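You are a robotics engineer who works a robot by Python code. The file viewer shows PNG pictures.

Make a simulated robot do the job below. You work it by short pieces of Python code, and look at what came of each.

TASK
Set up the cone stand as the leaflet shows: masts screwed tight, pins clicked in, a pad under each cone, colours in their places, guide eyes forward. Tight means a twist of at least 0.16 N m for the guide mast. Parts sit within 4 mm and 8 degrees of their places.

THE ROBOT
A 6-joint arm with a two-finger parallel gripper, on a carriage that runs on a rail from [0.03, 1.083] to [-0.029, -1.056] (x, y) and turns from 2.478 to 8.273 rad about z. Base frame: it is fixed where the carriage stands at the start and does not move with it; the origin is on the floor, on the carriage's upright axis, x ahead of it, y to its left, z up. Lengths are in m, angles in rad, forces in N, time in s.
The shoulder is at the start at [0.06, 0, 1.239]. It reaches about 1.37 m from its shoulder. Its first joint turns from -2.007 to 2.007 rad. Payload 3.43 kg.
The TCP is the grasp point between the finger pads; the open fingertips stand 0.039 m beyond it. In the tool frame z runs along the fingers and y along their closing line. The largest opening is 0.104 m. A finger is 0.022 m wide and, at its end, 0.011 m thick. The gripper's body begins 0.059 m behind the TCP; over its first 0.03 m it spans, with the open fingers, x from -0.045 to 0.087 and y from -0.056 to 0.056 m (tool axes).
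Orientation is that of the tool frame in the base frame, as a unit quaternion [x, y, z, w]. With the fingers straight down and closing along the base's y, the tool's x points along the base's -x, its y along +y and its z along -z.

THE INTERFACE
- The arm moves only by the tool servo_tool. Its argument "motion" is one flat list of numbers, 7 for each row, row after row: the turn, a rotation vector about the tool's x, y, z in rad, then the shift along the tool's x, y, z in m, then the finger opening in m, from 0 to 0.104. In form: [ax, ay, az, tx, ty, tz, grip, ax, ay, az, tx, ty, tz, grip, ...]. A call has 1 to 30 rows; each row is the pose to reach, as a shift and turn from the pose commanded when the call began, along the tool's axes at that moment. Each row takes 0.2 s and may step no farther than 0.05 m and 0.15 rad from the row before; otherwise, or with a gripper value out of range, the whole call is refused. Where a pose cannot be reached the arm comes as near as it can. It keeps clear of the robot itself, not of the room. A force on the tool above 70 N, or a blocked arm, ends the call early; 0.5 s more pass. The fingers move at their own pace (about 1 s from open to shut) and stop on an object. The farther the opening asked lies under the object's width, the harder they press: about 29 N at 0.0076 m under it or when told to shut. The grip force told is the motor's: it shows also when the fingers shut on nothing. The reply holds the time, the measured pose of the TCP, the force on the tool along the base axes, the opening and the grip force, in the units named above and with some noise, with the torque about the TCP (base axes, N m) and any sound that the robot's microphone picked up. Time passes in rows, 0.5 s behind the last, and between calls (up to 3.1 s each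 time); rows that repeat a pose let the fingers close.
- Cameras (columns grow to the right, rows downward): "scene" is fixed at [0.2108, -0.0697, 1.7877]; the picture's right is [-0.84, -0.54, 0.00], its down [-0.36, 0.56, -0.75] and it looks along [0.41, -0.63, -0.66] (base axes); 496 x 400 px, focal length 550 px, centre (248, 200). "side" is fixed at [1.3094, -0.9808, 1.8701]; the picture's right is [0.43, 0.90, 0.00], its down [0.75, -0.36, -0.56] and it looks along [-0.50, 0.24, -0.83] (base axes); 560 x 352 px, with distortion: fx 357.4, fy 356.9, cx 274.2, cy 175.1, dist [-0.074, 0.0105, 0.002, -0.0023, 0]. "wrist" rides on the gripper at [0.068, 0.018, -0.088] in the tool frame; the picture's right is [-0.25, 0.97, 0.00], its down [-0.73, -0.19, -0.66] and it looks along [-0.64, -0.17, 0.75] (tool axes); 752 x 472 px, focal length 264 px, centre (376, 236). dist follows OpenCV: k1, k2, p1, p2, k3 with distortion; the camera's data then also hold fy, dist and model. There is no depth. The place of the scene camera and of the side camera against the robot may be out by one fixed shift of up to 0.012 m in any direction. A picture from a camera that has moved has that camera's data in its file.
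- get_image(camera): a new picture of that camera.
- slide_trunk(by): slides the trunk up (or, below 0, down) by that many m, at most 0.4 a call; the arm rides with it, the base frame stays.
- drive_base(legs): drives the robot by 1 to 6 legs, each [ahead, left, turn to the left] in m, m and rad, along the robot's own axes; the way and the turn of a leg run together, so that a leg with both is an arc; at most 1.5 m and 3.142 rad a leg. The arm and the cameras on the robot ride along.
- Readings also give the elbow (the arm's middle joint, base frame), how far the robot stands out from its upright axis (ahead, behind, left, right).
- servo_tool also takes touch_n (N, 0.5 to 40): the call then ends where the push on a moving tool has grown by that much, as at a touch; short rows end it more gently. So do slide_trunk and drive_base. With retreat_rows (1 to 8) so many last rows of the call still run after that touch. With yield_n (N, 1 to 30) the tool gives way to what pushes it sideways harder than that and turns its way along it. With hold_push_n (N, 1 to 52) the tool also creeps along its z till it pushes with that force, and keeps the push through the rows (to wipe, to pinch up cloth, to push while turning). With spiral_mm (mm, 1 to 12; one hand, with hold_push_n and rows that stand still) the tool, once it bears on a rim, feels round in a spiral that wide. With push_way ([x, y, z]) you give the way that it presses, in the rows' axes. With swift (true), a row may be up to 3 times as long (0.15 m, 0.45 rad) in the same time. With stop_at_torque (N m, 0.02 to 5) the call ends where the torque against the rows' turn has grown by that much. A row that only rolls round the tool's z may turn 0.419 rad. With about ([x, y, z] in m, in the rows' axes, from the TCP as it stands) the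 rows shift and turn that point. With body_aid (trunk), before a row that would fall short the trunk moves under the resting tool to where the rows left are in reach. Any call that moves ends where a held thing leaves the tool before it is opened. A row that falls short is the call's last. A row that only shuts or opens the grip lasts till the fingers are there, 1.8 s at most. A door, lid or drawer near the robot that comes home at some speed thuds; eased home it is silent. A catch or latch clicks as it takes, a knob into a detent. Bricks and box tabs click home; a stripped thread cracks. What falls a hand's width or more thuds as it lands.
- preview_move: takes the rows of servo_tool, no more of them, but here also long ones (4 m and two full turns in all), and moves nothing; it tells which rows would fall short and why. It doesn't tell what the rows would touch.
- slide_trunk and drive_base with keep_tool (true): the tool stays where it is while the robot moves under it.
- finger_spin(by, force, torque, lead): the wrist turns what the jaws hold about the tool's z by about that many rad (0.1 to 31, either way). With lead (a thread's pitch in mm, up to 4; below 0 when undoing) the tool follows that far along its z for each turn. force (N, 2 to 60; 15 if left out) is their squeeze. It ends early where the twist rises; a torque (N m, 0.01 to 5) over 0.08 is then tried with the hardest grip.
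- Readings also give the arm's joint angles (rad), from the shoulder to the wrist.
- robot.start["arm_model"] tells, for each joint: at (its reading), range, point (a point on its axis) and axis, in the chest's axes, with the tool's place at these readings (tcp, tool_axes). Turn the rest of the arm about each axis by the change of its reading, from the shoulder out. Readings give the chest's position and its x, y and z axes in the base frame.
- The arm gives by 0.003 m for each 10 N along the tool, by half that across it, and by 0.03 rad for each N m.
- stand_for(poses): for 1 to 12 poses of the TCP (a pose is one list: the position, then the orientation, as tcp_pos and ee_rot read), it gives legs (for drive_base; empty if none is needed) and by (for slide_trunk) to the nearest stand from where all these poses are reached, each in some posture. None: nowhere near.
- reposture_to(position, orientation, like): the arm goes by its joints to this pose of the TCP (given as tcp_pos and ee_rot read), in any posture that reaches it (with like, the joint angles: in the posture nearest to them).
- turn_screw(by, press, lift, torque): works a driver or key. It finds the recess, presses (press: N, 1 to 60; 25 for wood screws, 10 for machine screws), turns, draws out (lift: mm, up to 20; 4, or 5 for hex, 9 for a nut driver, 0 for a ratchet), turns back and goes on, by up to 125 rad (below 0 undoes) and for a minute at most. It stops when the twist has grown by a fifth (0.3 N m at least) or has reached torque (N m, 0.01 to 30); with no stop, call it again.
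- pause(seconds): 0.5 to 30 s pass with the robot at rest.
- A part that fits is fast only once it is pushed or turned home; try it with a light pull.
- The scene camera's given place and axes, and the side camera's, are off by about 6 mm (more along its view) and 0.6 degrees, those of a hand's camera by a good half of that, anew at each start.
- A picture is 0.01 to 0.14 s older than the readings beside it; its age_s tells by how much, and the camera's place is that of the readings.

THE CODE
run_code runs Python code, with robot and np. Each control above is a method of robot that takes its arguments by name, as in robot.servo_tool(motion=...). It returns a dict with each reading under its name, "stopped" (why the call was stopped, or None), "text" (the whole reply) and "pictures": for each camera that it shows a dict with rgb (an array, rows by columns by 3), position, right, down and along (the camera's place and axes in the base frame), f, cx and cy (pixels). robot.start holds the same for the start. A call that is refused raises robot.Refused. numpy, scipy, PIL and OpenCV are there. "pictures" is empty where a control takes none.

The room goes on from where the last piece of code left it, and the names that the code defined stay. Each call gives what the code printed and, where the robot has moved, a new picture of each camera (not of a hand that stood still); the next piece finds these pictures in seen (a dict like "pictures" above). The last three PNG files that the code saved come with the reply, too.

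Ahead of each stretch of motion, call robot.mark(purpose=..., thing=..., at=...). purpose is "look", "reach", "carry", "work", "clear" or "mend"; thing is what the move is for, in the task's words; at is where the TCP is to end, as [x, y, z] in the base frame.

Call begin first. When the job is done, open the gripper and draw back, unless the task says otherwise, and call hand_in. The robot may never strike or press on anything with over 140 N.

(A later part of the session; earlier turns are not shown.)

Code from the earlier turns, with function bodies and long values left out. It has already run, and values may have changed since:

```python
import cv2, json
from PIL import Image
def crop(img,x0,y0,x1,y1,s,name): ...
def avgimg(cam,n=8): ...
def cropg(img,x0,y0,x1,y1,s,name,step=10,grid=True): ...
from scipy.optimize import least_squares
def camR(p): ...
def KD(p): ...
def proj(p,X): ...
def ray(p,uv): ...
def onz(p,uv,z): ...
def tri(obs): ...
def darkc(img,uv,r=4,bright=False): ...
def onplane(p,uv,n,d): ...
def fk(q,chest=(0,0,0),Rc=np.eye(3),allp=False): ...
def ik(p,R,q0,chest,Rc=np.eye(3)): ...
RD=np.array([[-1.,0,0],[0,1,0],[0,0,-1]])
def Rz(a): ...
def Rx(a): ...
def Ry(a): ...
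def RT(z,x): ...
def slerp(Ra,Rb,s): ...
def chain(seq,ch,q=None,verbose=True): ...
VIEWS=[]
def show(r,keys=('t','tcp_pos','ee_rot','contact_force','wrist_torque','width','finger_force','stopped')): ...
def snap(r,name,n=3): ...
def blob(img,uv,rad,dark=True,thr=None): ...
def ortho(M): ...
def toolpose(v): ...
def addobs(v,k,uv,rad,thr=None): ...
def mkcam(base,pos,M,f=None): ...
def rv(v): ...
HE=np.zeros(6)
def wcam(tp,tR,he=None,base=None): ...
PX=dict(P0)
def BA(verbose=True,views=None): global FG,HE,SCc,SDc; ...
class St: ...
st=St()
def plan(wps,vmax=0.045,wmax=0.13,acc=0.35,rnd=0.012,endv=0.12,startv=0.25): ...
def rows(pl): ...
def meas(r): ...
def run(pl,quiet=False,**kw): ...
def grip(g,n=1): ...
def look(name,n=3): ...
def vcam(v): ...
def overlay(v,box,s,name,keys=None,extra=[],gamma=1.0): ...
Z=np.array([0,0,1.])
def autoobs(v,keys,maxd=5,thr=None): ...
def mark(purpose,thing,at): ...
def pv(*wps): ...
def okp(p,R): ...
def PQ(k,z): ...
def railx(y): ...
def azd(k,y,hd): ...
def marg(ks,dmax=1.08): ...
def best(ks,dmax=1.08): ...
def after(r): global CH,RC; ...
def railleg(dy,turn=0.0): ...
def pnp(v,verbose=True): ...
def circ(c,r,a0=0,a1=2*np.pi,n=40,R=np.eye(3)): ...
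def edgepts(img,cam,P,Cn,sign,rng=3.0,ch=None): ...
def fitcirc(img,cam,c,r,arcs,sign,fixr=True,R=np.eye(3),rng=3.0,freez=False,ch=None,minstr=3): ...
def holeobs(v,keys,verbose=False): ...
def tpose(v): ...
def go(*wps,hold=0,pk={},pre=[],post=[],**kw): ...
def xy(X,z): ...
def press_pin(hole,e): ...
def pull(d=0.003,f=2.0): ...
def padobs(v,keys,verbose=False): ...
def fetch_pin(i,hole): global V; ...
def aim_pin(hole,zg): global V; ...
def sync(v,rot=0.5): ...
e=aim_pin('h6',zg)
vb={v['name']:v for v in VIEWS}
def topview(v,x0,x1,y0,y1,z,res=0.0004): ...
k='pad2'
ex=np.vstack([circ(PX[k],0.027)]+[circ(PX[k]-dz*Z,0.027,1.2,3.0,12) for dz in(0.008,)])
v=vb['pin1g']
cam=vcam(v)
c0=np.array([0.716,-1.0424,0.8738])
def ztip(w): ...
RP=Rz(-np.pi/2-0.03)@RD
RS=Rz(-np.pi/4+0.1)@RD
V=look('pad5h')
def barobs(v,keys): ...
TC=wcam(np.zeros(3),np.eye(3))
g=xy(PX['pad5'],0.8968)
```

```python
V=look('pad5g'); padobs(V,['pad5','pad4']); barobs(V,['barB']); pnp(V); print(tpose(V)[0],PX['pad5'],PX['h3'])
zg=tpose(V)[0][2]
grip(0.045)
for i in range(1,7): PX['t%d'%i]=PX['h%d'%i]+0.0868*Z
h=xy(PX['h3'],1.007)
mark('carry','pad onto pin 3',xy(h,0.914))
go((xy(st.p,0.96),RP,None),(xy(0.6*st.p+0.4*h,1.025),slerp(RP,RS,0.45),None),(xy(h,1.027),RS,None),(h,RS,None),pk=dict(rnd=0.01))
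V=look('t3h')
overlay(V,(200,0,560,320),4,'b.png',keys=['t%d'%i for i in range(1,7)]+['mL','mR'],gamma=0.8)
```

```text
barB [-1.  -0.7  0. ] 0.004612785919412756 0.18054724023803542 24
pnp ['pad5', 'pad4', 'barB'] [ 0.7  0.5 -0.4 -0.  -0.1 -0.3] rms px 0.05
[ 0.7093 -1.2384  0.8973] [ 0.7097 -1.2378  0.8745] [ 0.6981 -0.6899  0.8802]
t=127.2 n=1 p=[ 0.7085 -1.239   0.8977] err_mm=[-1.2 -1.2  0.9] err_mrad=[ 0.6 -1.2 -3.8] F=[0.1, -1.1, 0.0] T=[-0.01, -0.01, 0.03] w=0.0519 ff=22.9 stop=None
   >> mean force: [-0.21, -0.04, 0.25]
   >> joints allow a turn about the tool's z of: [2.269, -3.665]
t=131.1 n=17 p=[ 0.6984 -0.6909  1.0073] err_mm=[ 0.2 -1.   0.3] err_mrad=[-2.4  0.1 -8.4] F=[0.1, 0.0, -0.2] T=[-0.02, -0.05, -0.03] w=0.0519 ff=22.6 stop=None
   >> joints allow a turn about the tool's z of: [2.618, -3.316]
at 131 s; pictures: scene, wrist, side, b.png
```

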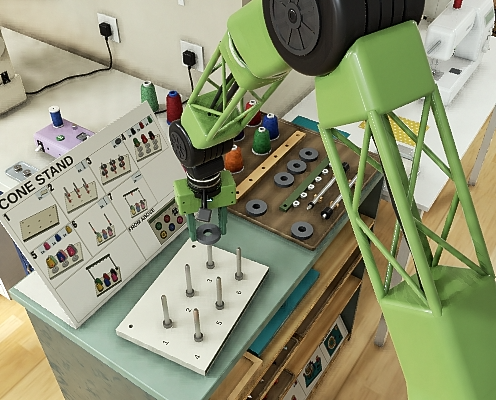

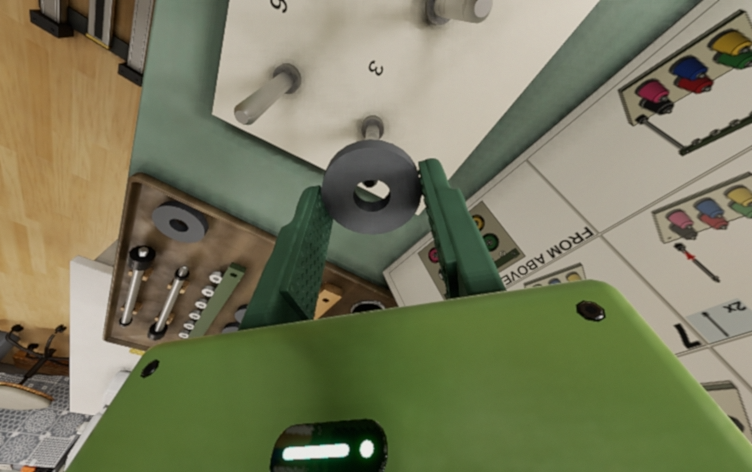

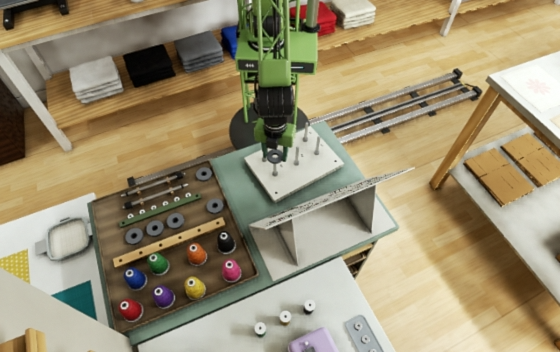

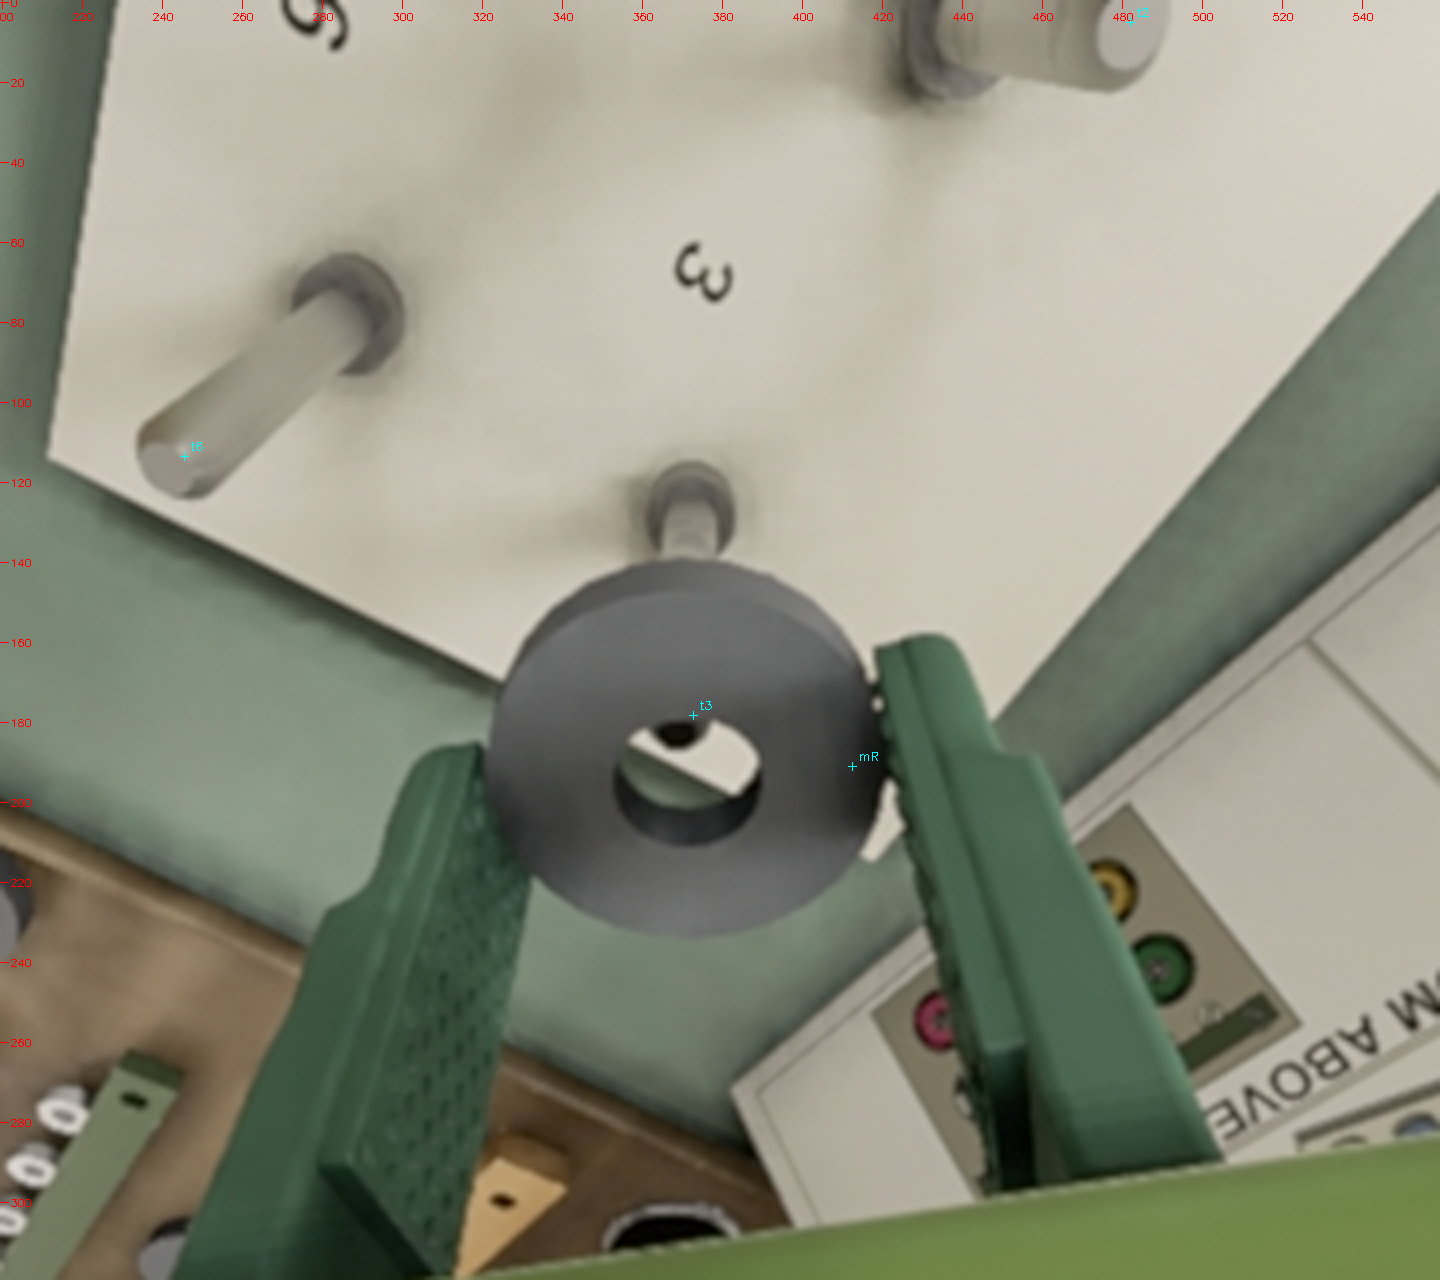

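```python
def fitcollar(v,k,zb=None,r=0.00885,hgt=0.006,rng=5):
    cam=vcam(v); c=PX[k].copy(); 
    if zb is not None: c[2]=zb
    a=np.arctan2(*(cam['position']-c)[1::-1]); el=np.arctan2(np.linalg.norm((cam['position']-c)[:2]),(cam['position']-c)[2])
    def curves(c): return [circ(c,r,a-1.45,a+1.45,20),circ(c+hgt*Z,r,a+1.6,a+2.15,5),circ(c+hgt*Z,r,a-2.15,a-1.6,5)]
    for it in range(4):
        E=[edgepts(v['rgb'],cam,P,c+hgt/2*Z,+1,rng if it<2 else 2) for P in curves(c)]; e=np.vstack([x[0] for x in E]); N=np.vstack([x[1] for x in E]); w=np.concatenate([x[2] for x in E])>3
        f=lambda x: np.r_[(((proj(cam,np.vstack(curves(c+np.r_[x,0])))-e)*N).sum(1))[w],x*10]
        s=least_squares(f,np.zeros(2),loss='soft_l1',f_scale=0.3,x_scale=0.001); c=c+np.r_[s.x,0]
    return c,float(np.sqrt((s.fun[:-2]**2).mean())),int(w.sum())
def padinhand(v,zt):
    o=fitcirc(v['rgb'],TC,[0,0,zt],0.026,[(2.3,4.0)],0,rng=5,minstr=2)
    best=min([fitcirc(v['rgb'],TC,[x,0,zt],0.0094,[(0,6.03)],0,fixr=True,rng=3,minstr=2) for x in(-0.002,0,0.002)],key=lambda c:c[2]+0.05*(24-c[3]))
    return best,o
cam=vcam(V); p,R=tpose(V)
for k in('h3','h6'): c=fitcollar(V,k); print(k,c,((c[0]-PX[k])*1000).round(1))
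zt=zg-PX['pad5'][2]; b,o=padinhand(V,zt); print(b,o,'pad centre',p+R@b[0])
for k,uv in(('h3',(368.7,181.3)),('h6',(241.7,116.7)),('h2',(481.3,7.5))): print(k,[((onz(cam,uv,PX[k][2]+hh)-PX[k])*1000).round(1) for hh in(0.087,0.089)])
cc=fitcollar(V,'h3')[0]
overlay(V,(310,100,430,240),9,'b.png',extra=np.vstack([circ(cc,0.00885),circ(cc+0.006*Z,0.00885),circ(p+R@b[0],0.0094),circ(p+R@b[0],0.026),circ(cc+0.087*Z,0.003,n=12)]),gamma=0.8)
```

```text
h3 (array([ 0.6975, -0.691 ,  0.8802]), 0.29087240387716623, 30) [-0.6 -1.   0. ]
h6 (array([ 0.6279, -0.6981,  0.8802]), 0.331098739983906, 30) [-0.7 -0.8  0. ]
(array([ 0.0005, -0.0003,  0.0228]), 0.0094, 0.6411792218817143, 24) (array([ 0.0007, -0.0003,  0.0228]), 0.026, 0.16818010507691497, 24) pad centre [ 0.6978 -0.6909  0.9845]
h3 [array([-1. , -2.8, 87. ]), array([-1.6, -1.8, 89. ])]
h6 [array([-1. , -2.3, 87. ]), array([-0.6, -1.3, 89. ])]
h2 [array([ 0.2, -0.7, 87. ]), array([-0.3, -1. , 89. ])]
at 131 s; pictures: b.png
```

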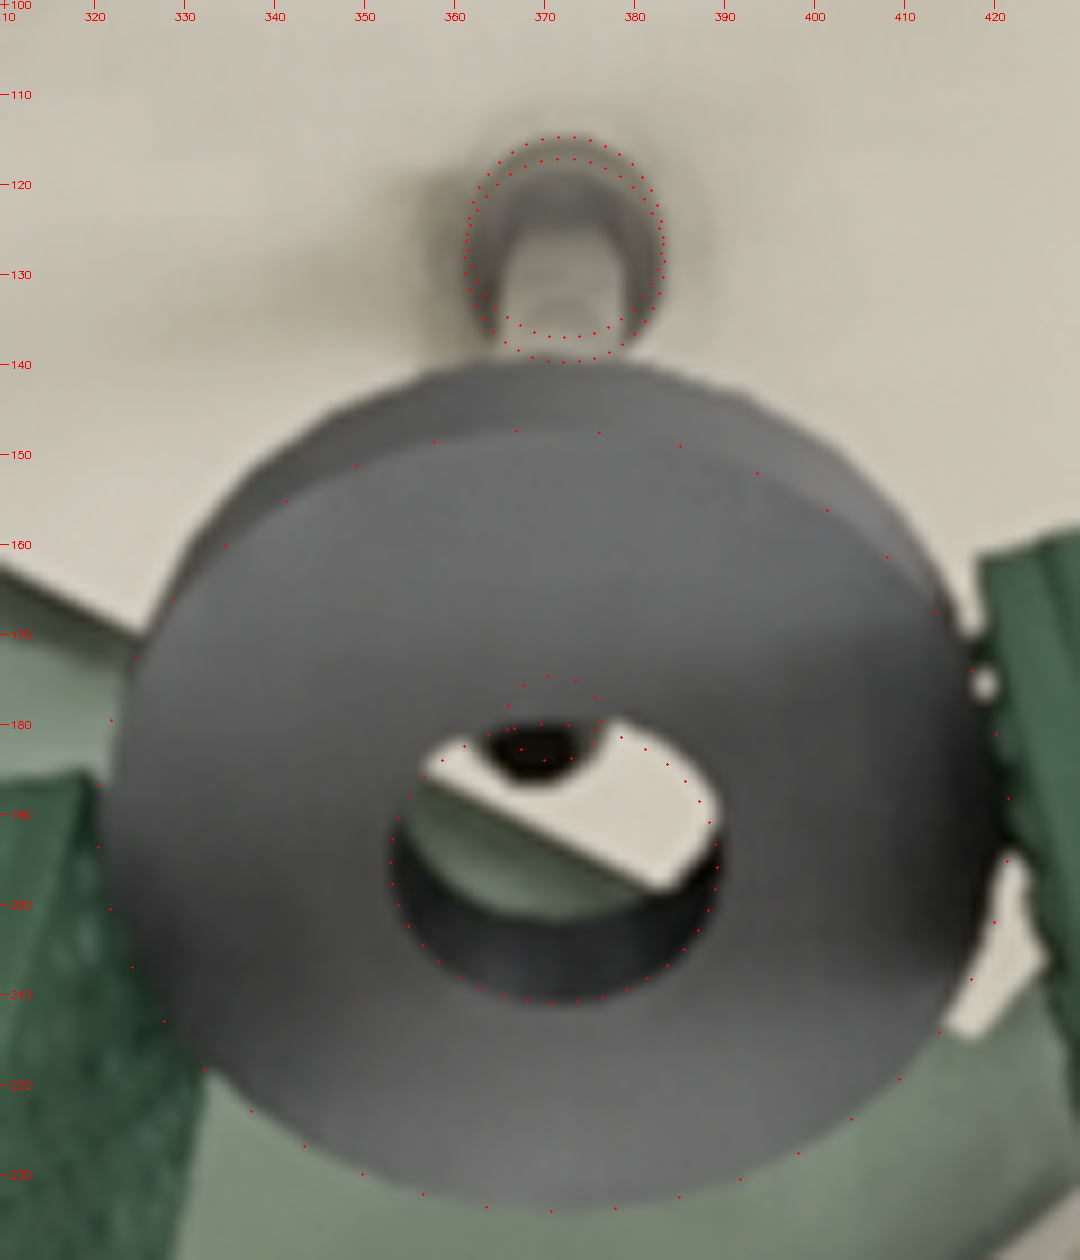

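```python
pb=b[0].copy(); e=cc-(p+R@pb); e[2]=0
t=st.p+e
go((xy(t,0.925),RS,None),pk=dict(vmax=0.025))
V=look('t3l'); p,R=tpose(V)
c6=fitcollar(V,'h6',hgt=0.008); print(c6,((c6[0]-PX['h6'])*1000).round(1))
print('pad centre',p+R@pb,'collar',cc)
overlay(V,(200,0,560,320),4,'b.png',extra=np.vstack([circ(c6[0],0.00885),circ(cc+0.008*Z,0.00885),circ(cc+0.03*Z,0.005),circ(cc+0.06*Z,0.005),circ(cc+0.0885*Z,0.003,n=12)]),gamma=0.8)
```

```text
t=132.7 n=6 p=[ 0.6981 -0.6894  0.9255] err_mm=[0.2 0.6 0.5] err_mrad=[-1.8  0.1 -7.3] F=[-0.5, 0.5, 0.4] T=[0.02, -0.02, 0.01] w=0.0519 ff=22.6 stop=None
   >> joints allow a turn about the tool's z of: [2.618, -3.316]
(array([ 0.6285, -0.6974,  0.8802]), 0.38384161081739815, 30) [ 0.  -0.2  0. ]
pad centre [ 0.6975 -0.6893  0.9027] collar [ 0.6975 -0.691   0.8802]
at 133 s; pictures: scene, wrist, side, b.png
```

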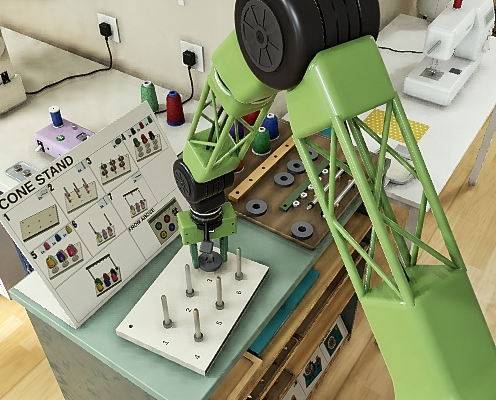

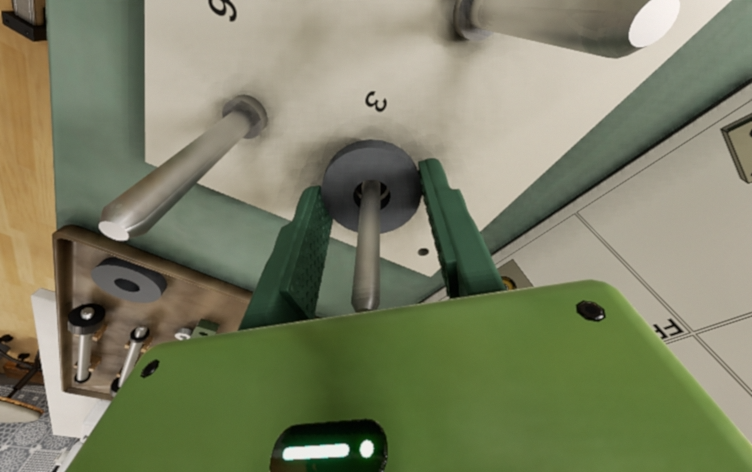

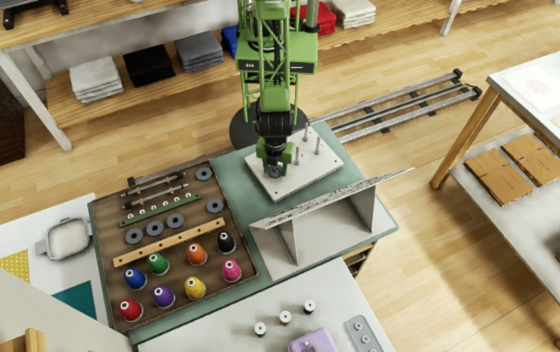

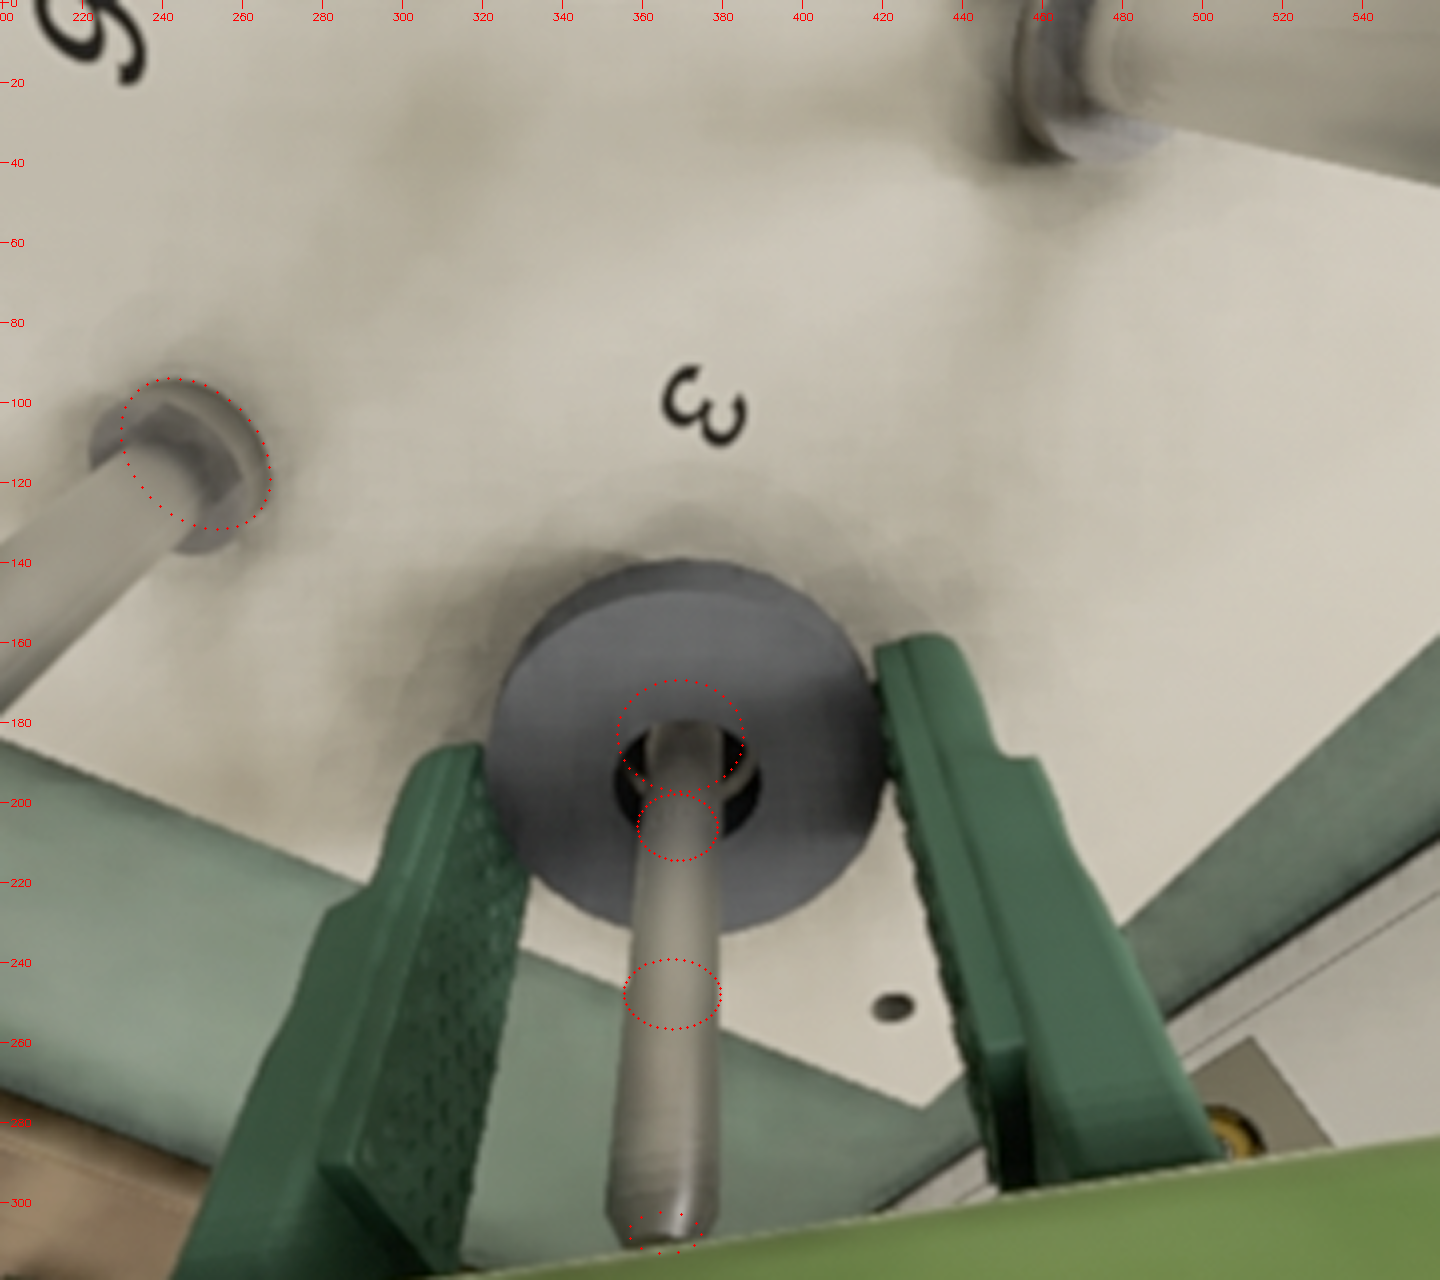

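```python
def colobs(v,keys,verbose=True):
    cam=vcam(v)
    for k in keys:
        U=proj(cam,circ(PX[k],0.011))
        if U[:,0].min()<3 or U[:,0].max()>748 or U[:,1].min()<3 or U[:,1].max()>285 or (PX[k]-cam['position'])@cam['along']<0.03: continue
        c,e,n=fitcollar(v,k,hgt=0.008); ok=e<0.5 and n>=24
        if verbose: print('  ',k,((c-PX[k])*1000).round(1),round(e,2),n,ok)
        if ok: v['obs'][k]=proj(cam,c)[0]
holeobs(V,['mR'],True); colobs(V,['h6']); pnp(V); p,R=tpose(V)
e=PX['h3']-(p+R@pb); print(e*1000)
t=st.p+np.r_[e[:2],0]; zs=st.p[2]+e[2]+0.0098
print('seat z cmd',zs)
run([(xy(t,st.p[2]-0.002),RS,st.g),(xy(t,st.p[2]-0.005),RS,st.g),(xy(t,st.p[2]-0.008),RS,st.g),(xy(t,zs+0.002),RS,st.g),(xy(t,zs+0.0005),RS,st.g)],touch_n=3)
V=look('t3s'); overlay(V,(280,100,480,300),6,'b.png',gamma=0.8)
```

```text
mR [-0.2 -0.2  0. ] 3.85 0.11 24 True
   h6 [ 0.  -0.2  0. ] 0.38 30 True
pnp ['mR', 'h6'] [ 0.   0.3  0.2  0.  -0.1 -0. ] rms px 0.04
[  0.5921  -0.9039 -22.7206]
seat z cmd 0.9120794150208189
t=134.2 n=5 p=[ 0.699  -0.6916  0.9171] err_mm=[ 0.5 -0.7  4.5] err_mrad=[-1.9 -0.1 -7.3] F=[-0.5, 0.9, 0.7] T=[0.02, 0.03, -0.01] w=0.0519 ff=22.7 stop=stopped in row 5: the force on the tool changed by as much as was asked; the commanded pose now lies on the row's line, as far along as the tool got
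   >> joints allow a turn about the tool's z of: [2.618, -3.316]
   >> stopped in row 5: the force on the tool changed by as much as was asked; the commanded pose now lies on the row's line, as far along as the tool got
at 134 s; pictures: scene, wrist, side, b.png
```

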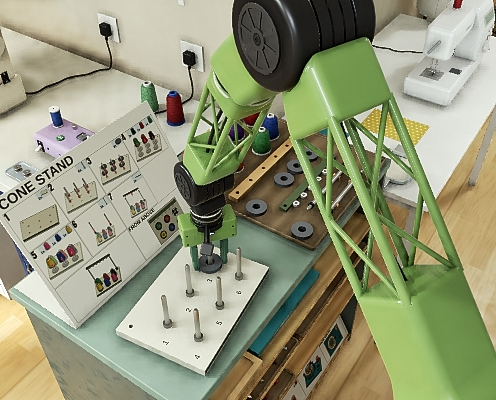

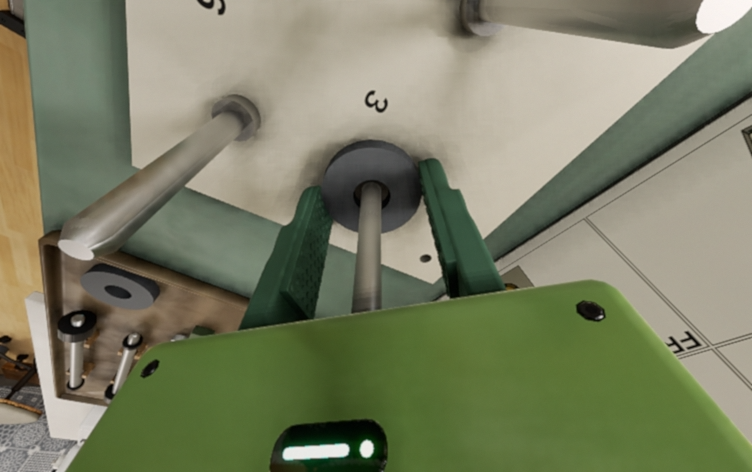

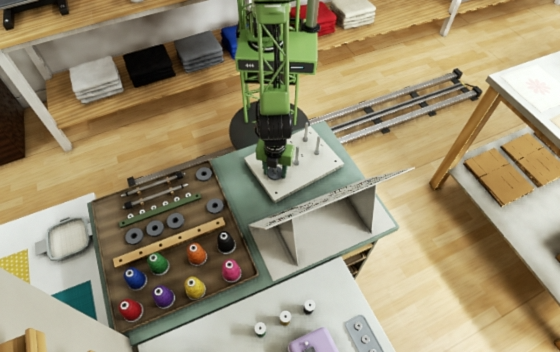

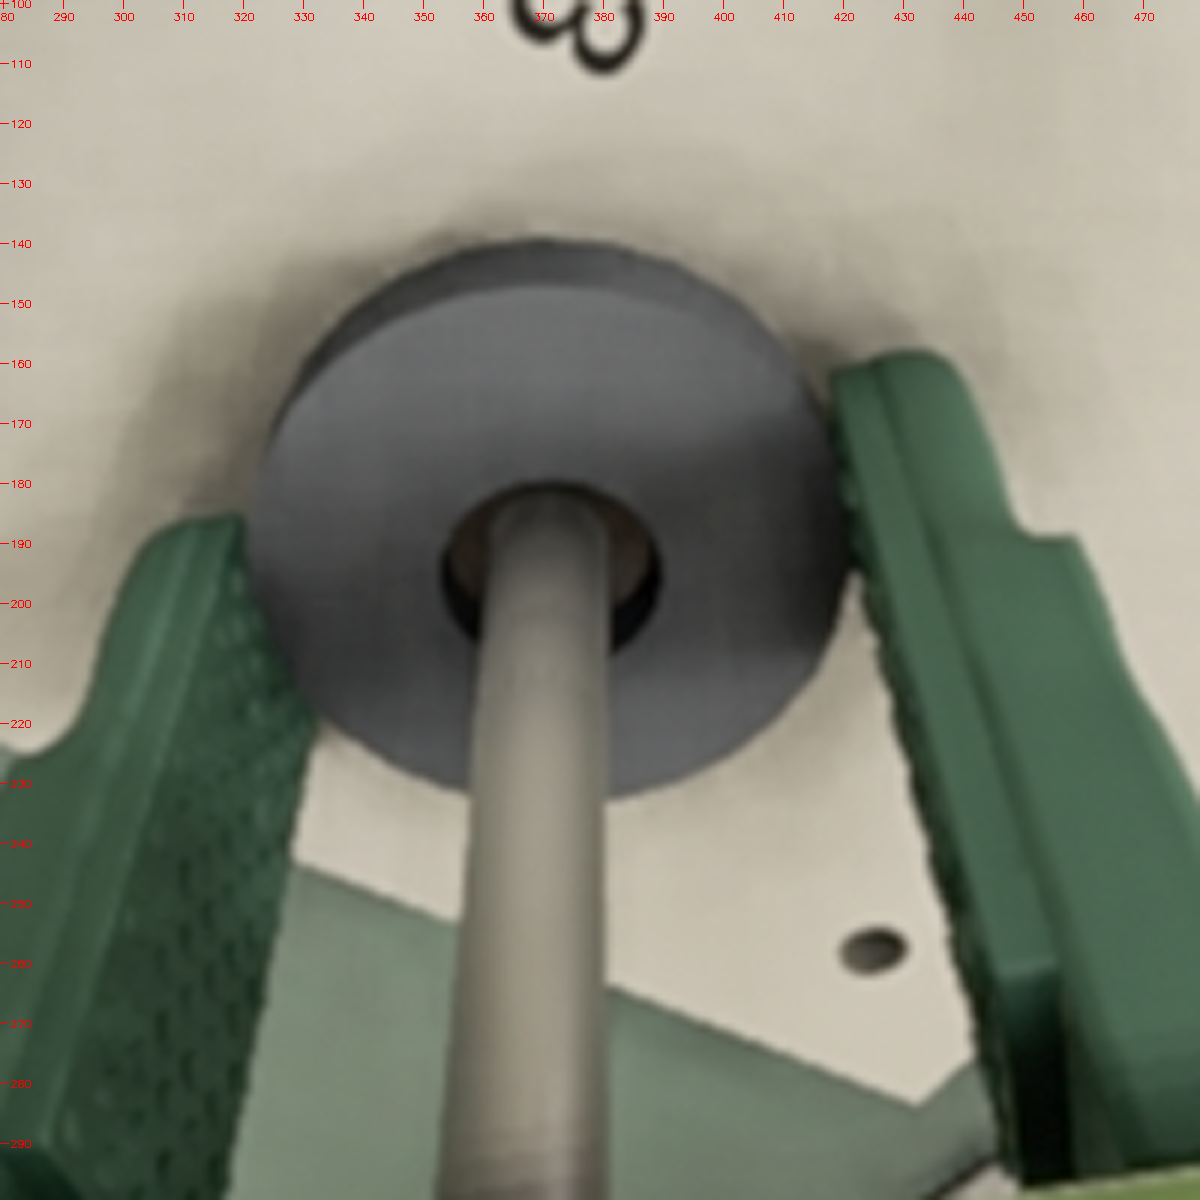

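```python
holeobs(V,['mR'],True); colobs(V,['h6']); pnp(V); p,R=tpose(V)
print(p,'pad top centre - hole',(p+R@pb-PX['h3'])*1000)
for z in (0.025,0.027,0.029,0.031): print(z,fitcirc(V['rgb'],TC,[0.0005,-0.0003,z],0.00885,[(1.2,2.2),(-2.0,-0.9)],-1,fixr=True,rng=3,minstr=1))
cam=vcam(V)
ex=np.vstack([circ(PX['h6']+h*Z,0.00885) for h in(0,0.007)]+[circ(PX['h6']+0.0885*Z,0.003,n=16)])
overlay(V,(50,80,280,280),6,'a.png',extra=ex,gamma=0.8)
overlay(V,(340,165,400,225),16,'b.png',extra=circ(PX['h3']+0.007*Z,0.00885),gamma=0.5)
SC2=avgimg('scene',8); cropg(SC2['rgb'],170,200,260,290,12,'c.png')
```

```text
mR [-0.2 -0.7  0. ] 3.95 0.1 24 True
   h6 [-0.4 -0.8  0. ] 0.48 30 True
pnp ['mR', 'h6'] [ 0.3  0.6 -0.2  0.1 -0.1 -0.1] rms px 0.03
[ 0.6993 -0.691   0.9169] pad top centre - hole [ 0.5833 -1.0027 13.8898]
0.025 (array([0.003 , 0.0002, 0.025 ]), 0.00885, 0.48003811773073946, 29)
0.027 (array([ 0.0016, -0.0001,  0.027 ]), 0.00885, 0.5349001048675652, 29)
0.029 (array([ 0.    , -0.0005,  0.029 ]), 0.00885, 0.5888030169277737, 30)
0.031 (array([-0.0014, -0.0008,  0.031 ]), 0.00885, 0.7149868646412102, 32)
at 134 s; pictures: a.png, b.png, c.png
```

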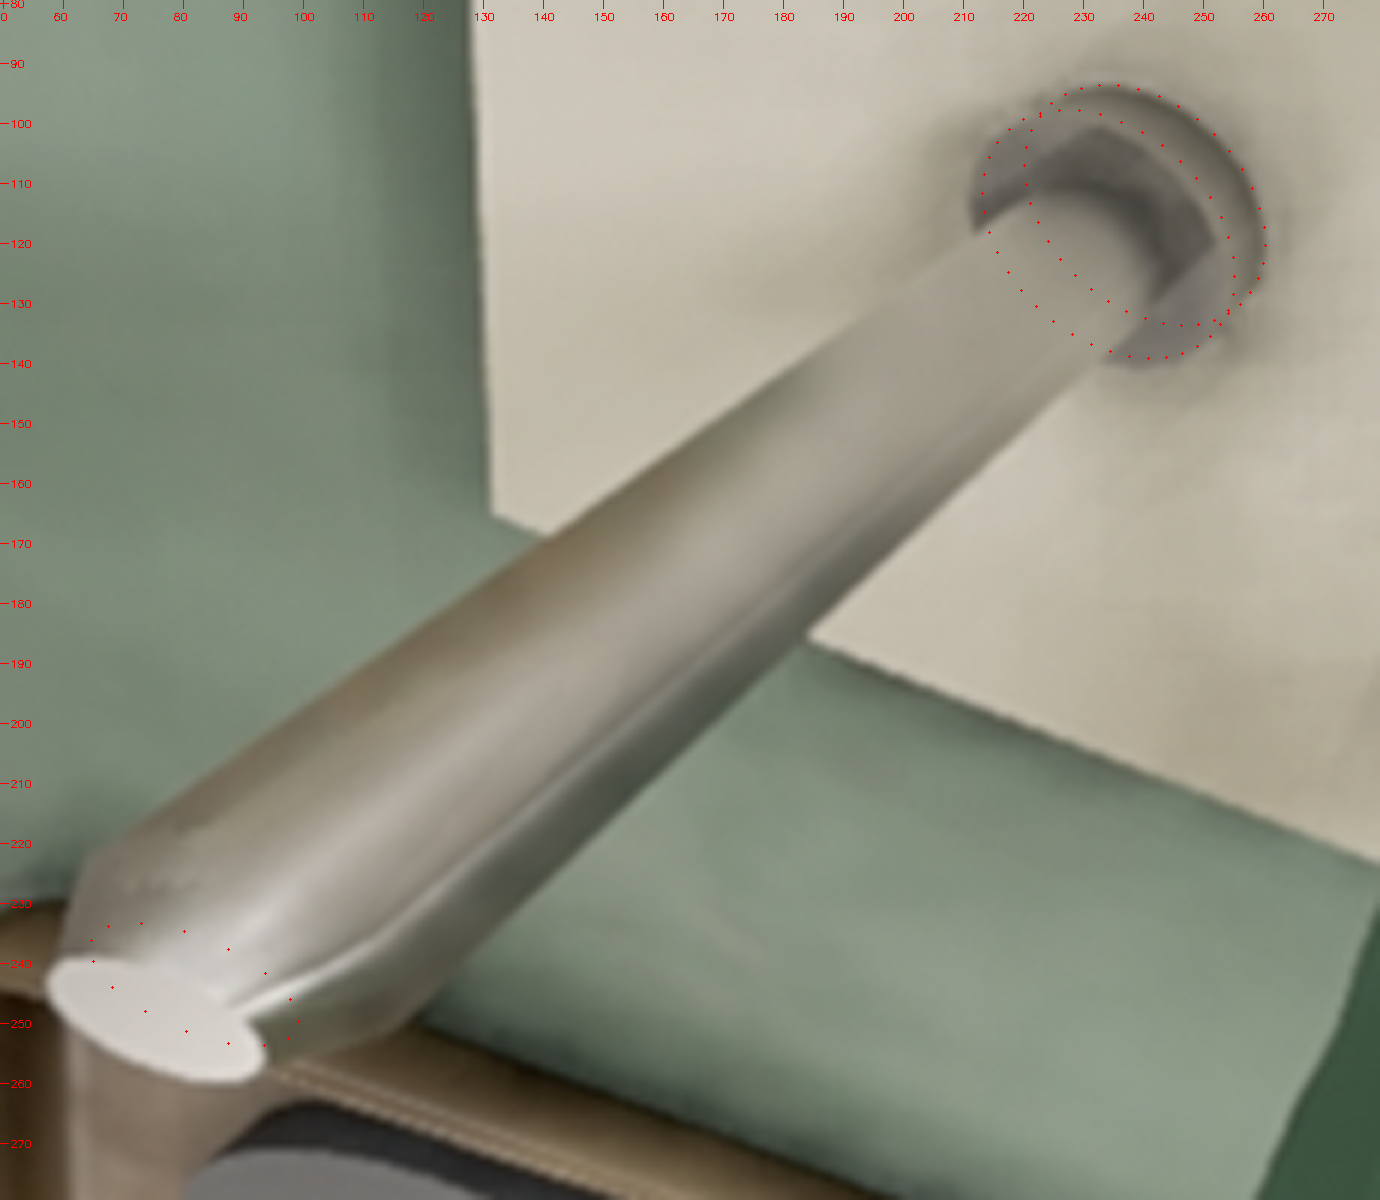

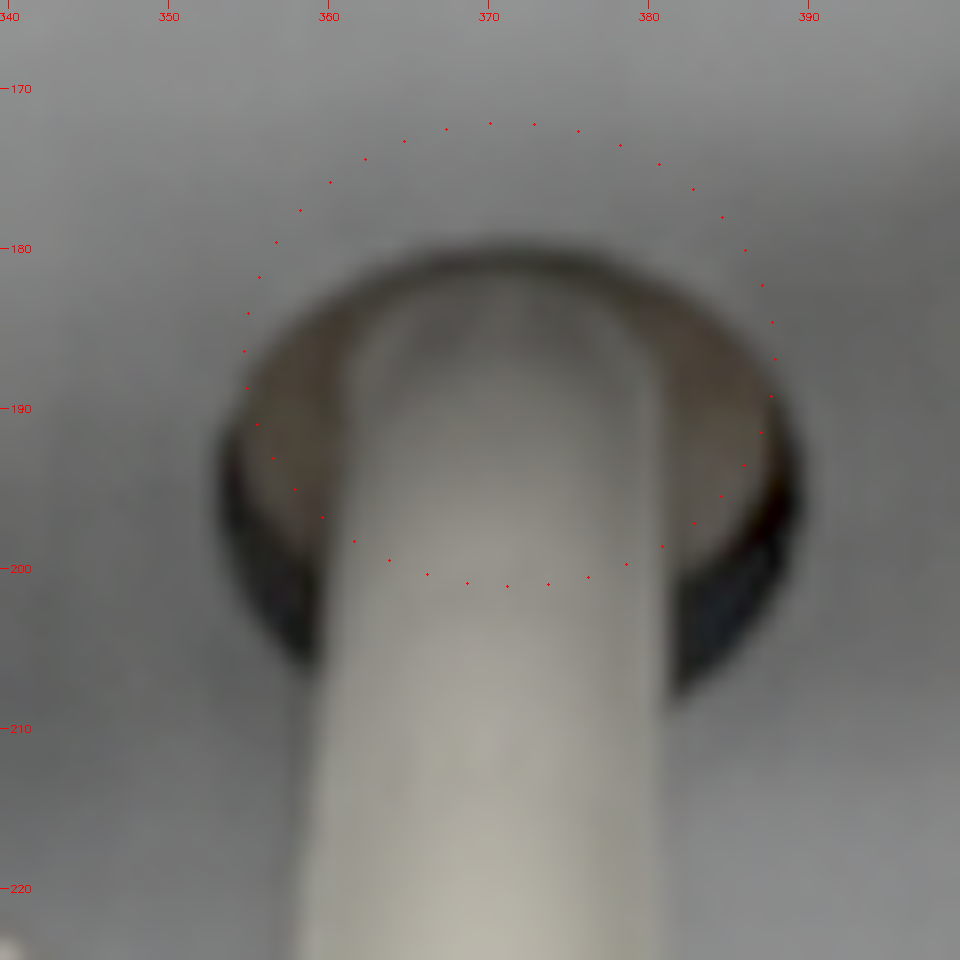

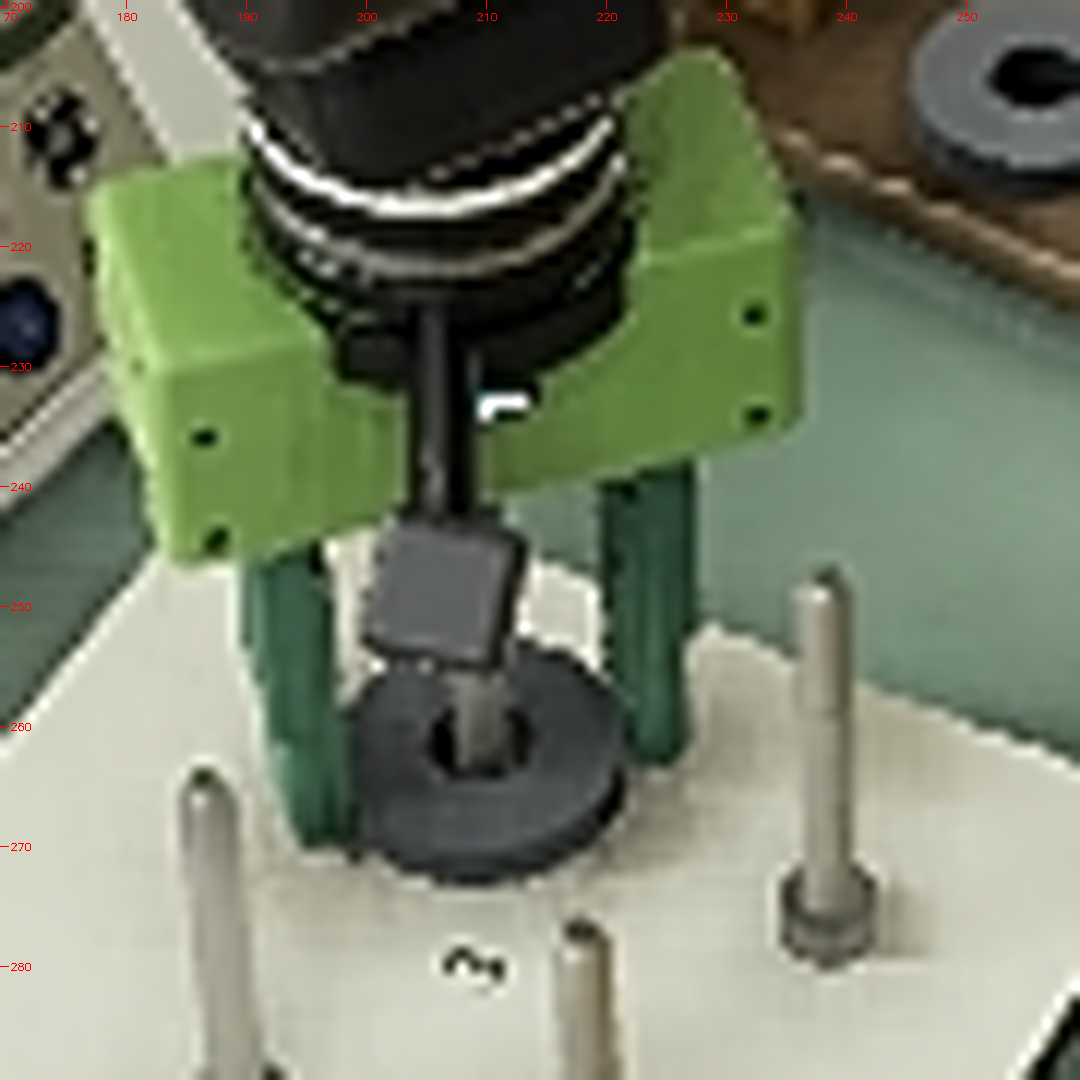

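```python
for i in range(1,7): PX['t%d'%i]=PX['h%d'%i]+0.090*Z
mark('clear','pad on pin 3',xy(st.p,1.015))
run([(st.p+0.0005*Z,st.R,0.061)])
V=look('t3r'); overlay(V,(280,100,480,300),6,'b.png',gamma=0.7)
p,R=tpose(V)
for z in (0.008,0.010,0.012,0.014):
    c=fitcirc(V['rgb'],vcam(V),PX['h3']+z*Z,0.026,[(-1.9,-1.0),(-0.5,0.4),(1.7,3.0)],0,fixr=True,rng=4,minstr=1); print(z,((c[0]-PX['h3'])*1000).round(1),c[1:])
```

```text
t=134.7 n=1 p=[ 0.6992 -0.6919  0.9173] err_mm=[ 0.2 -0.3 -0.3] err_mrad=[-2.6 -0.   0.9] F=[-0.2, -0.1, 0.0] T=[0.05, -0.04, 0.01] w=0.061 ff=0.0 stop=None
   >> joints allow a turn about the tool's z of: [2.618, -3.316]
0.008 [-0.2  0.8  8. ] (0.026, 1.0010941152839294, 63)
0.01 [-0.8  1.3 10. ] (0.026, 0.9357072700246511, 63)
0.012 [-0.5 -1.4 12. ] (0.026, 0.8551829133090199, 67)
0.014 [-1.8 -1.  14. ] (0.026, 0.9917186953178249, 68)
at 135 s; pictures: scene, wrist, side, b.png
```

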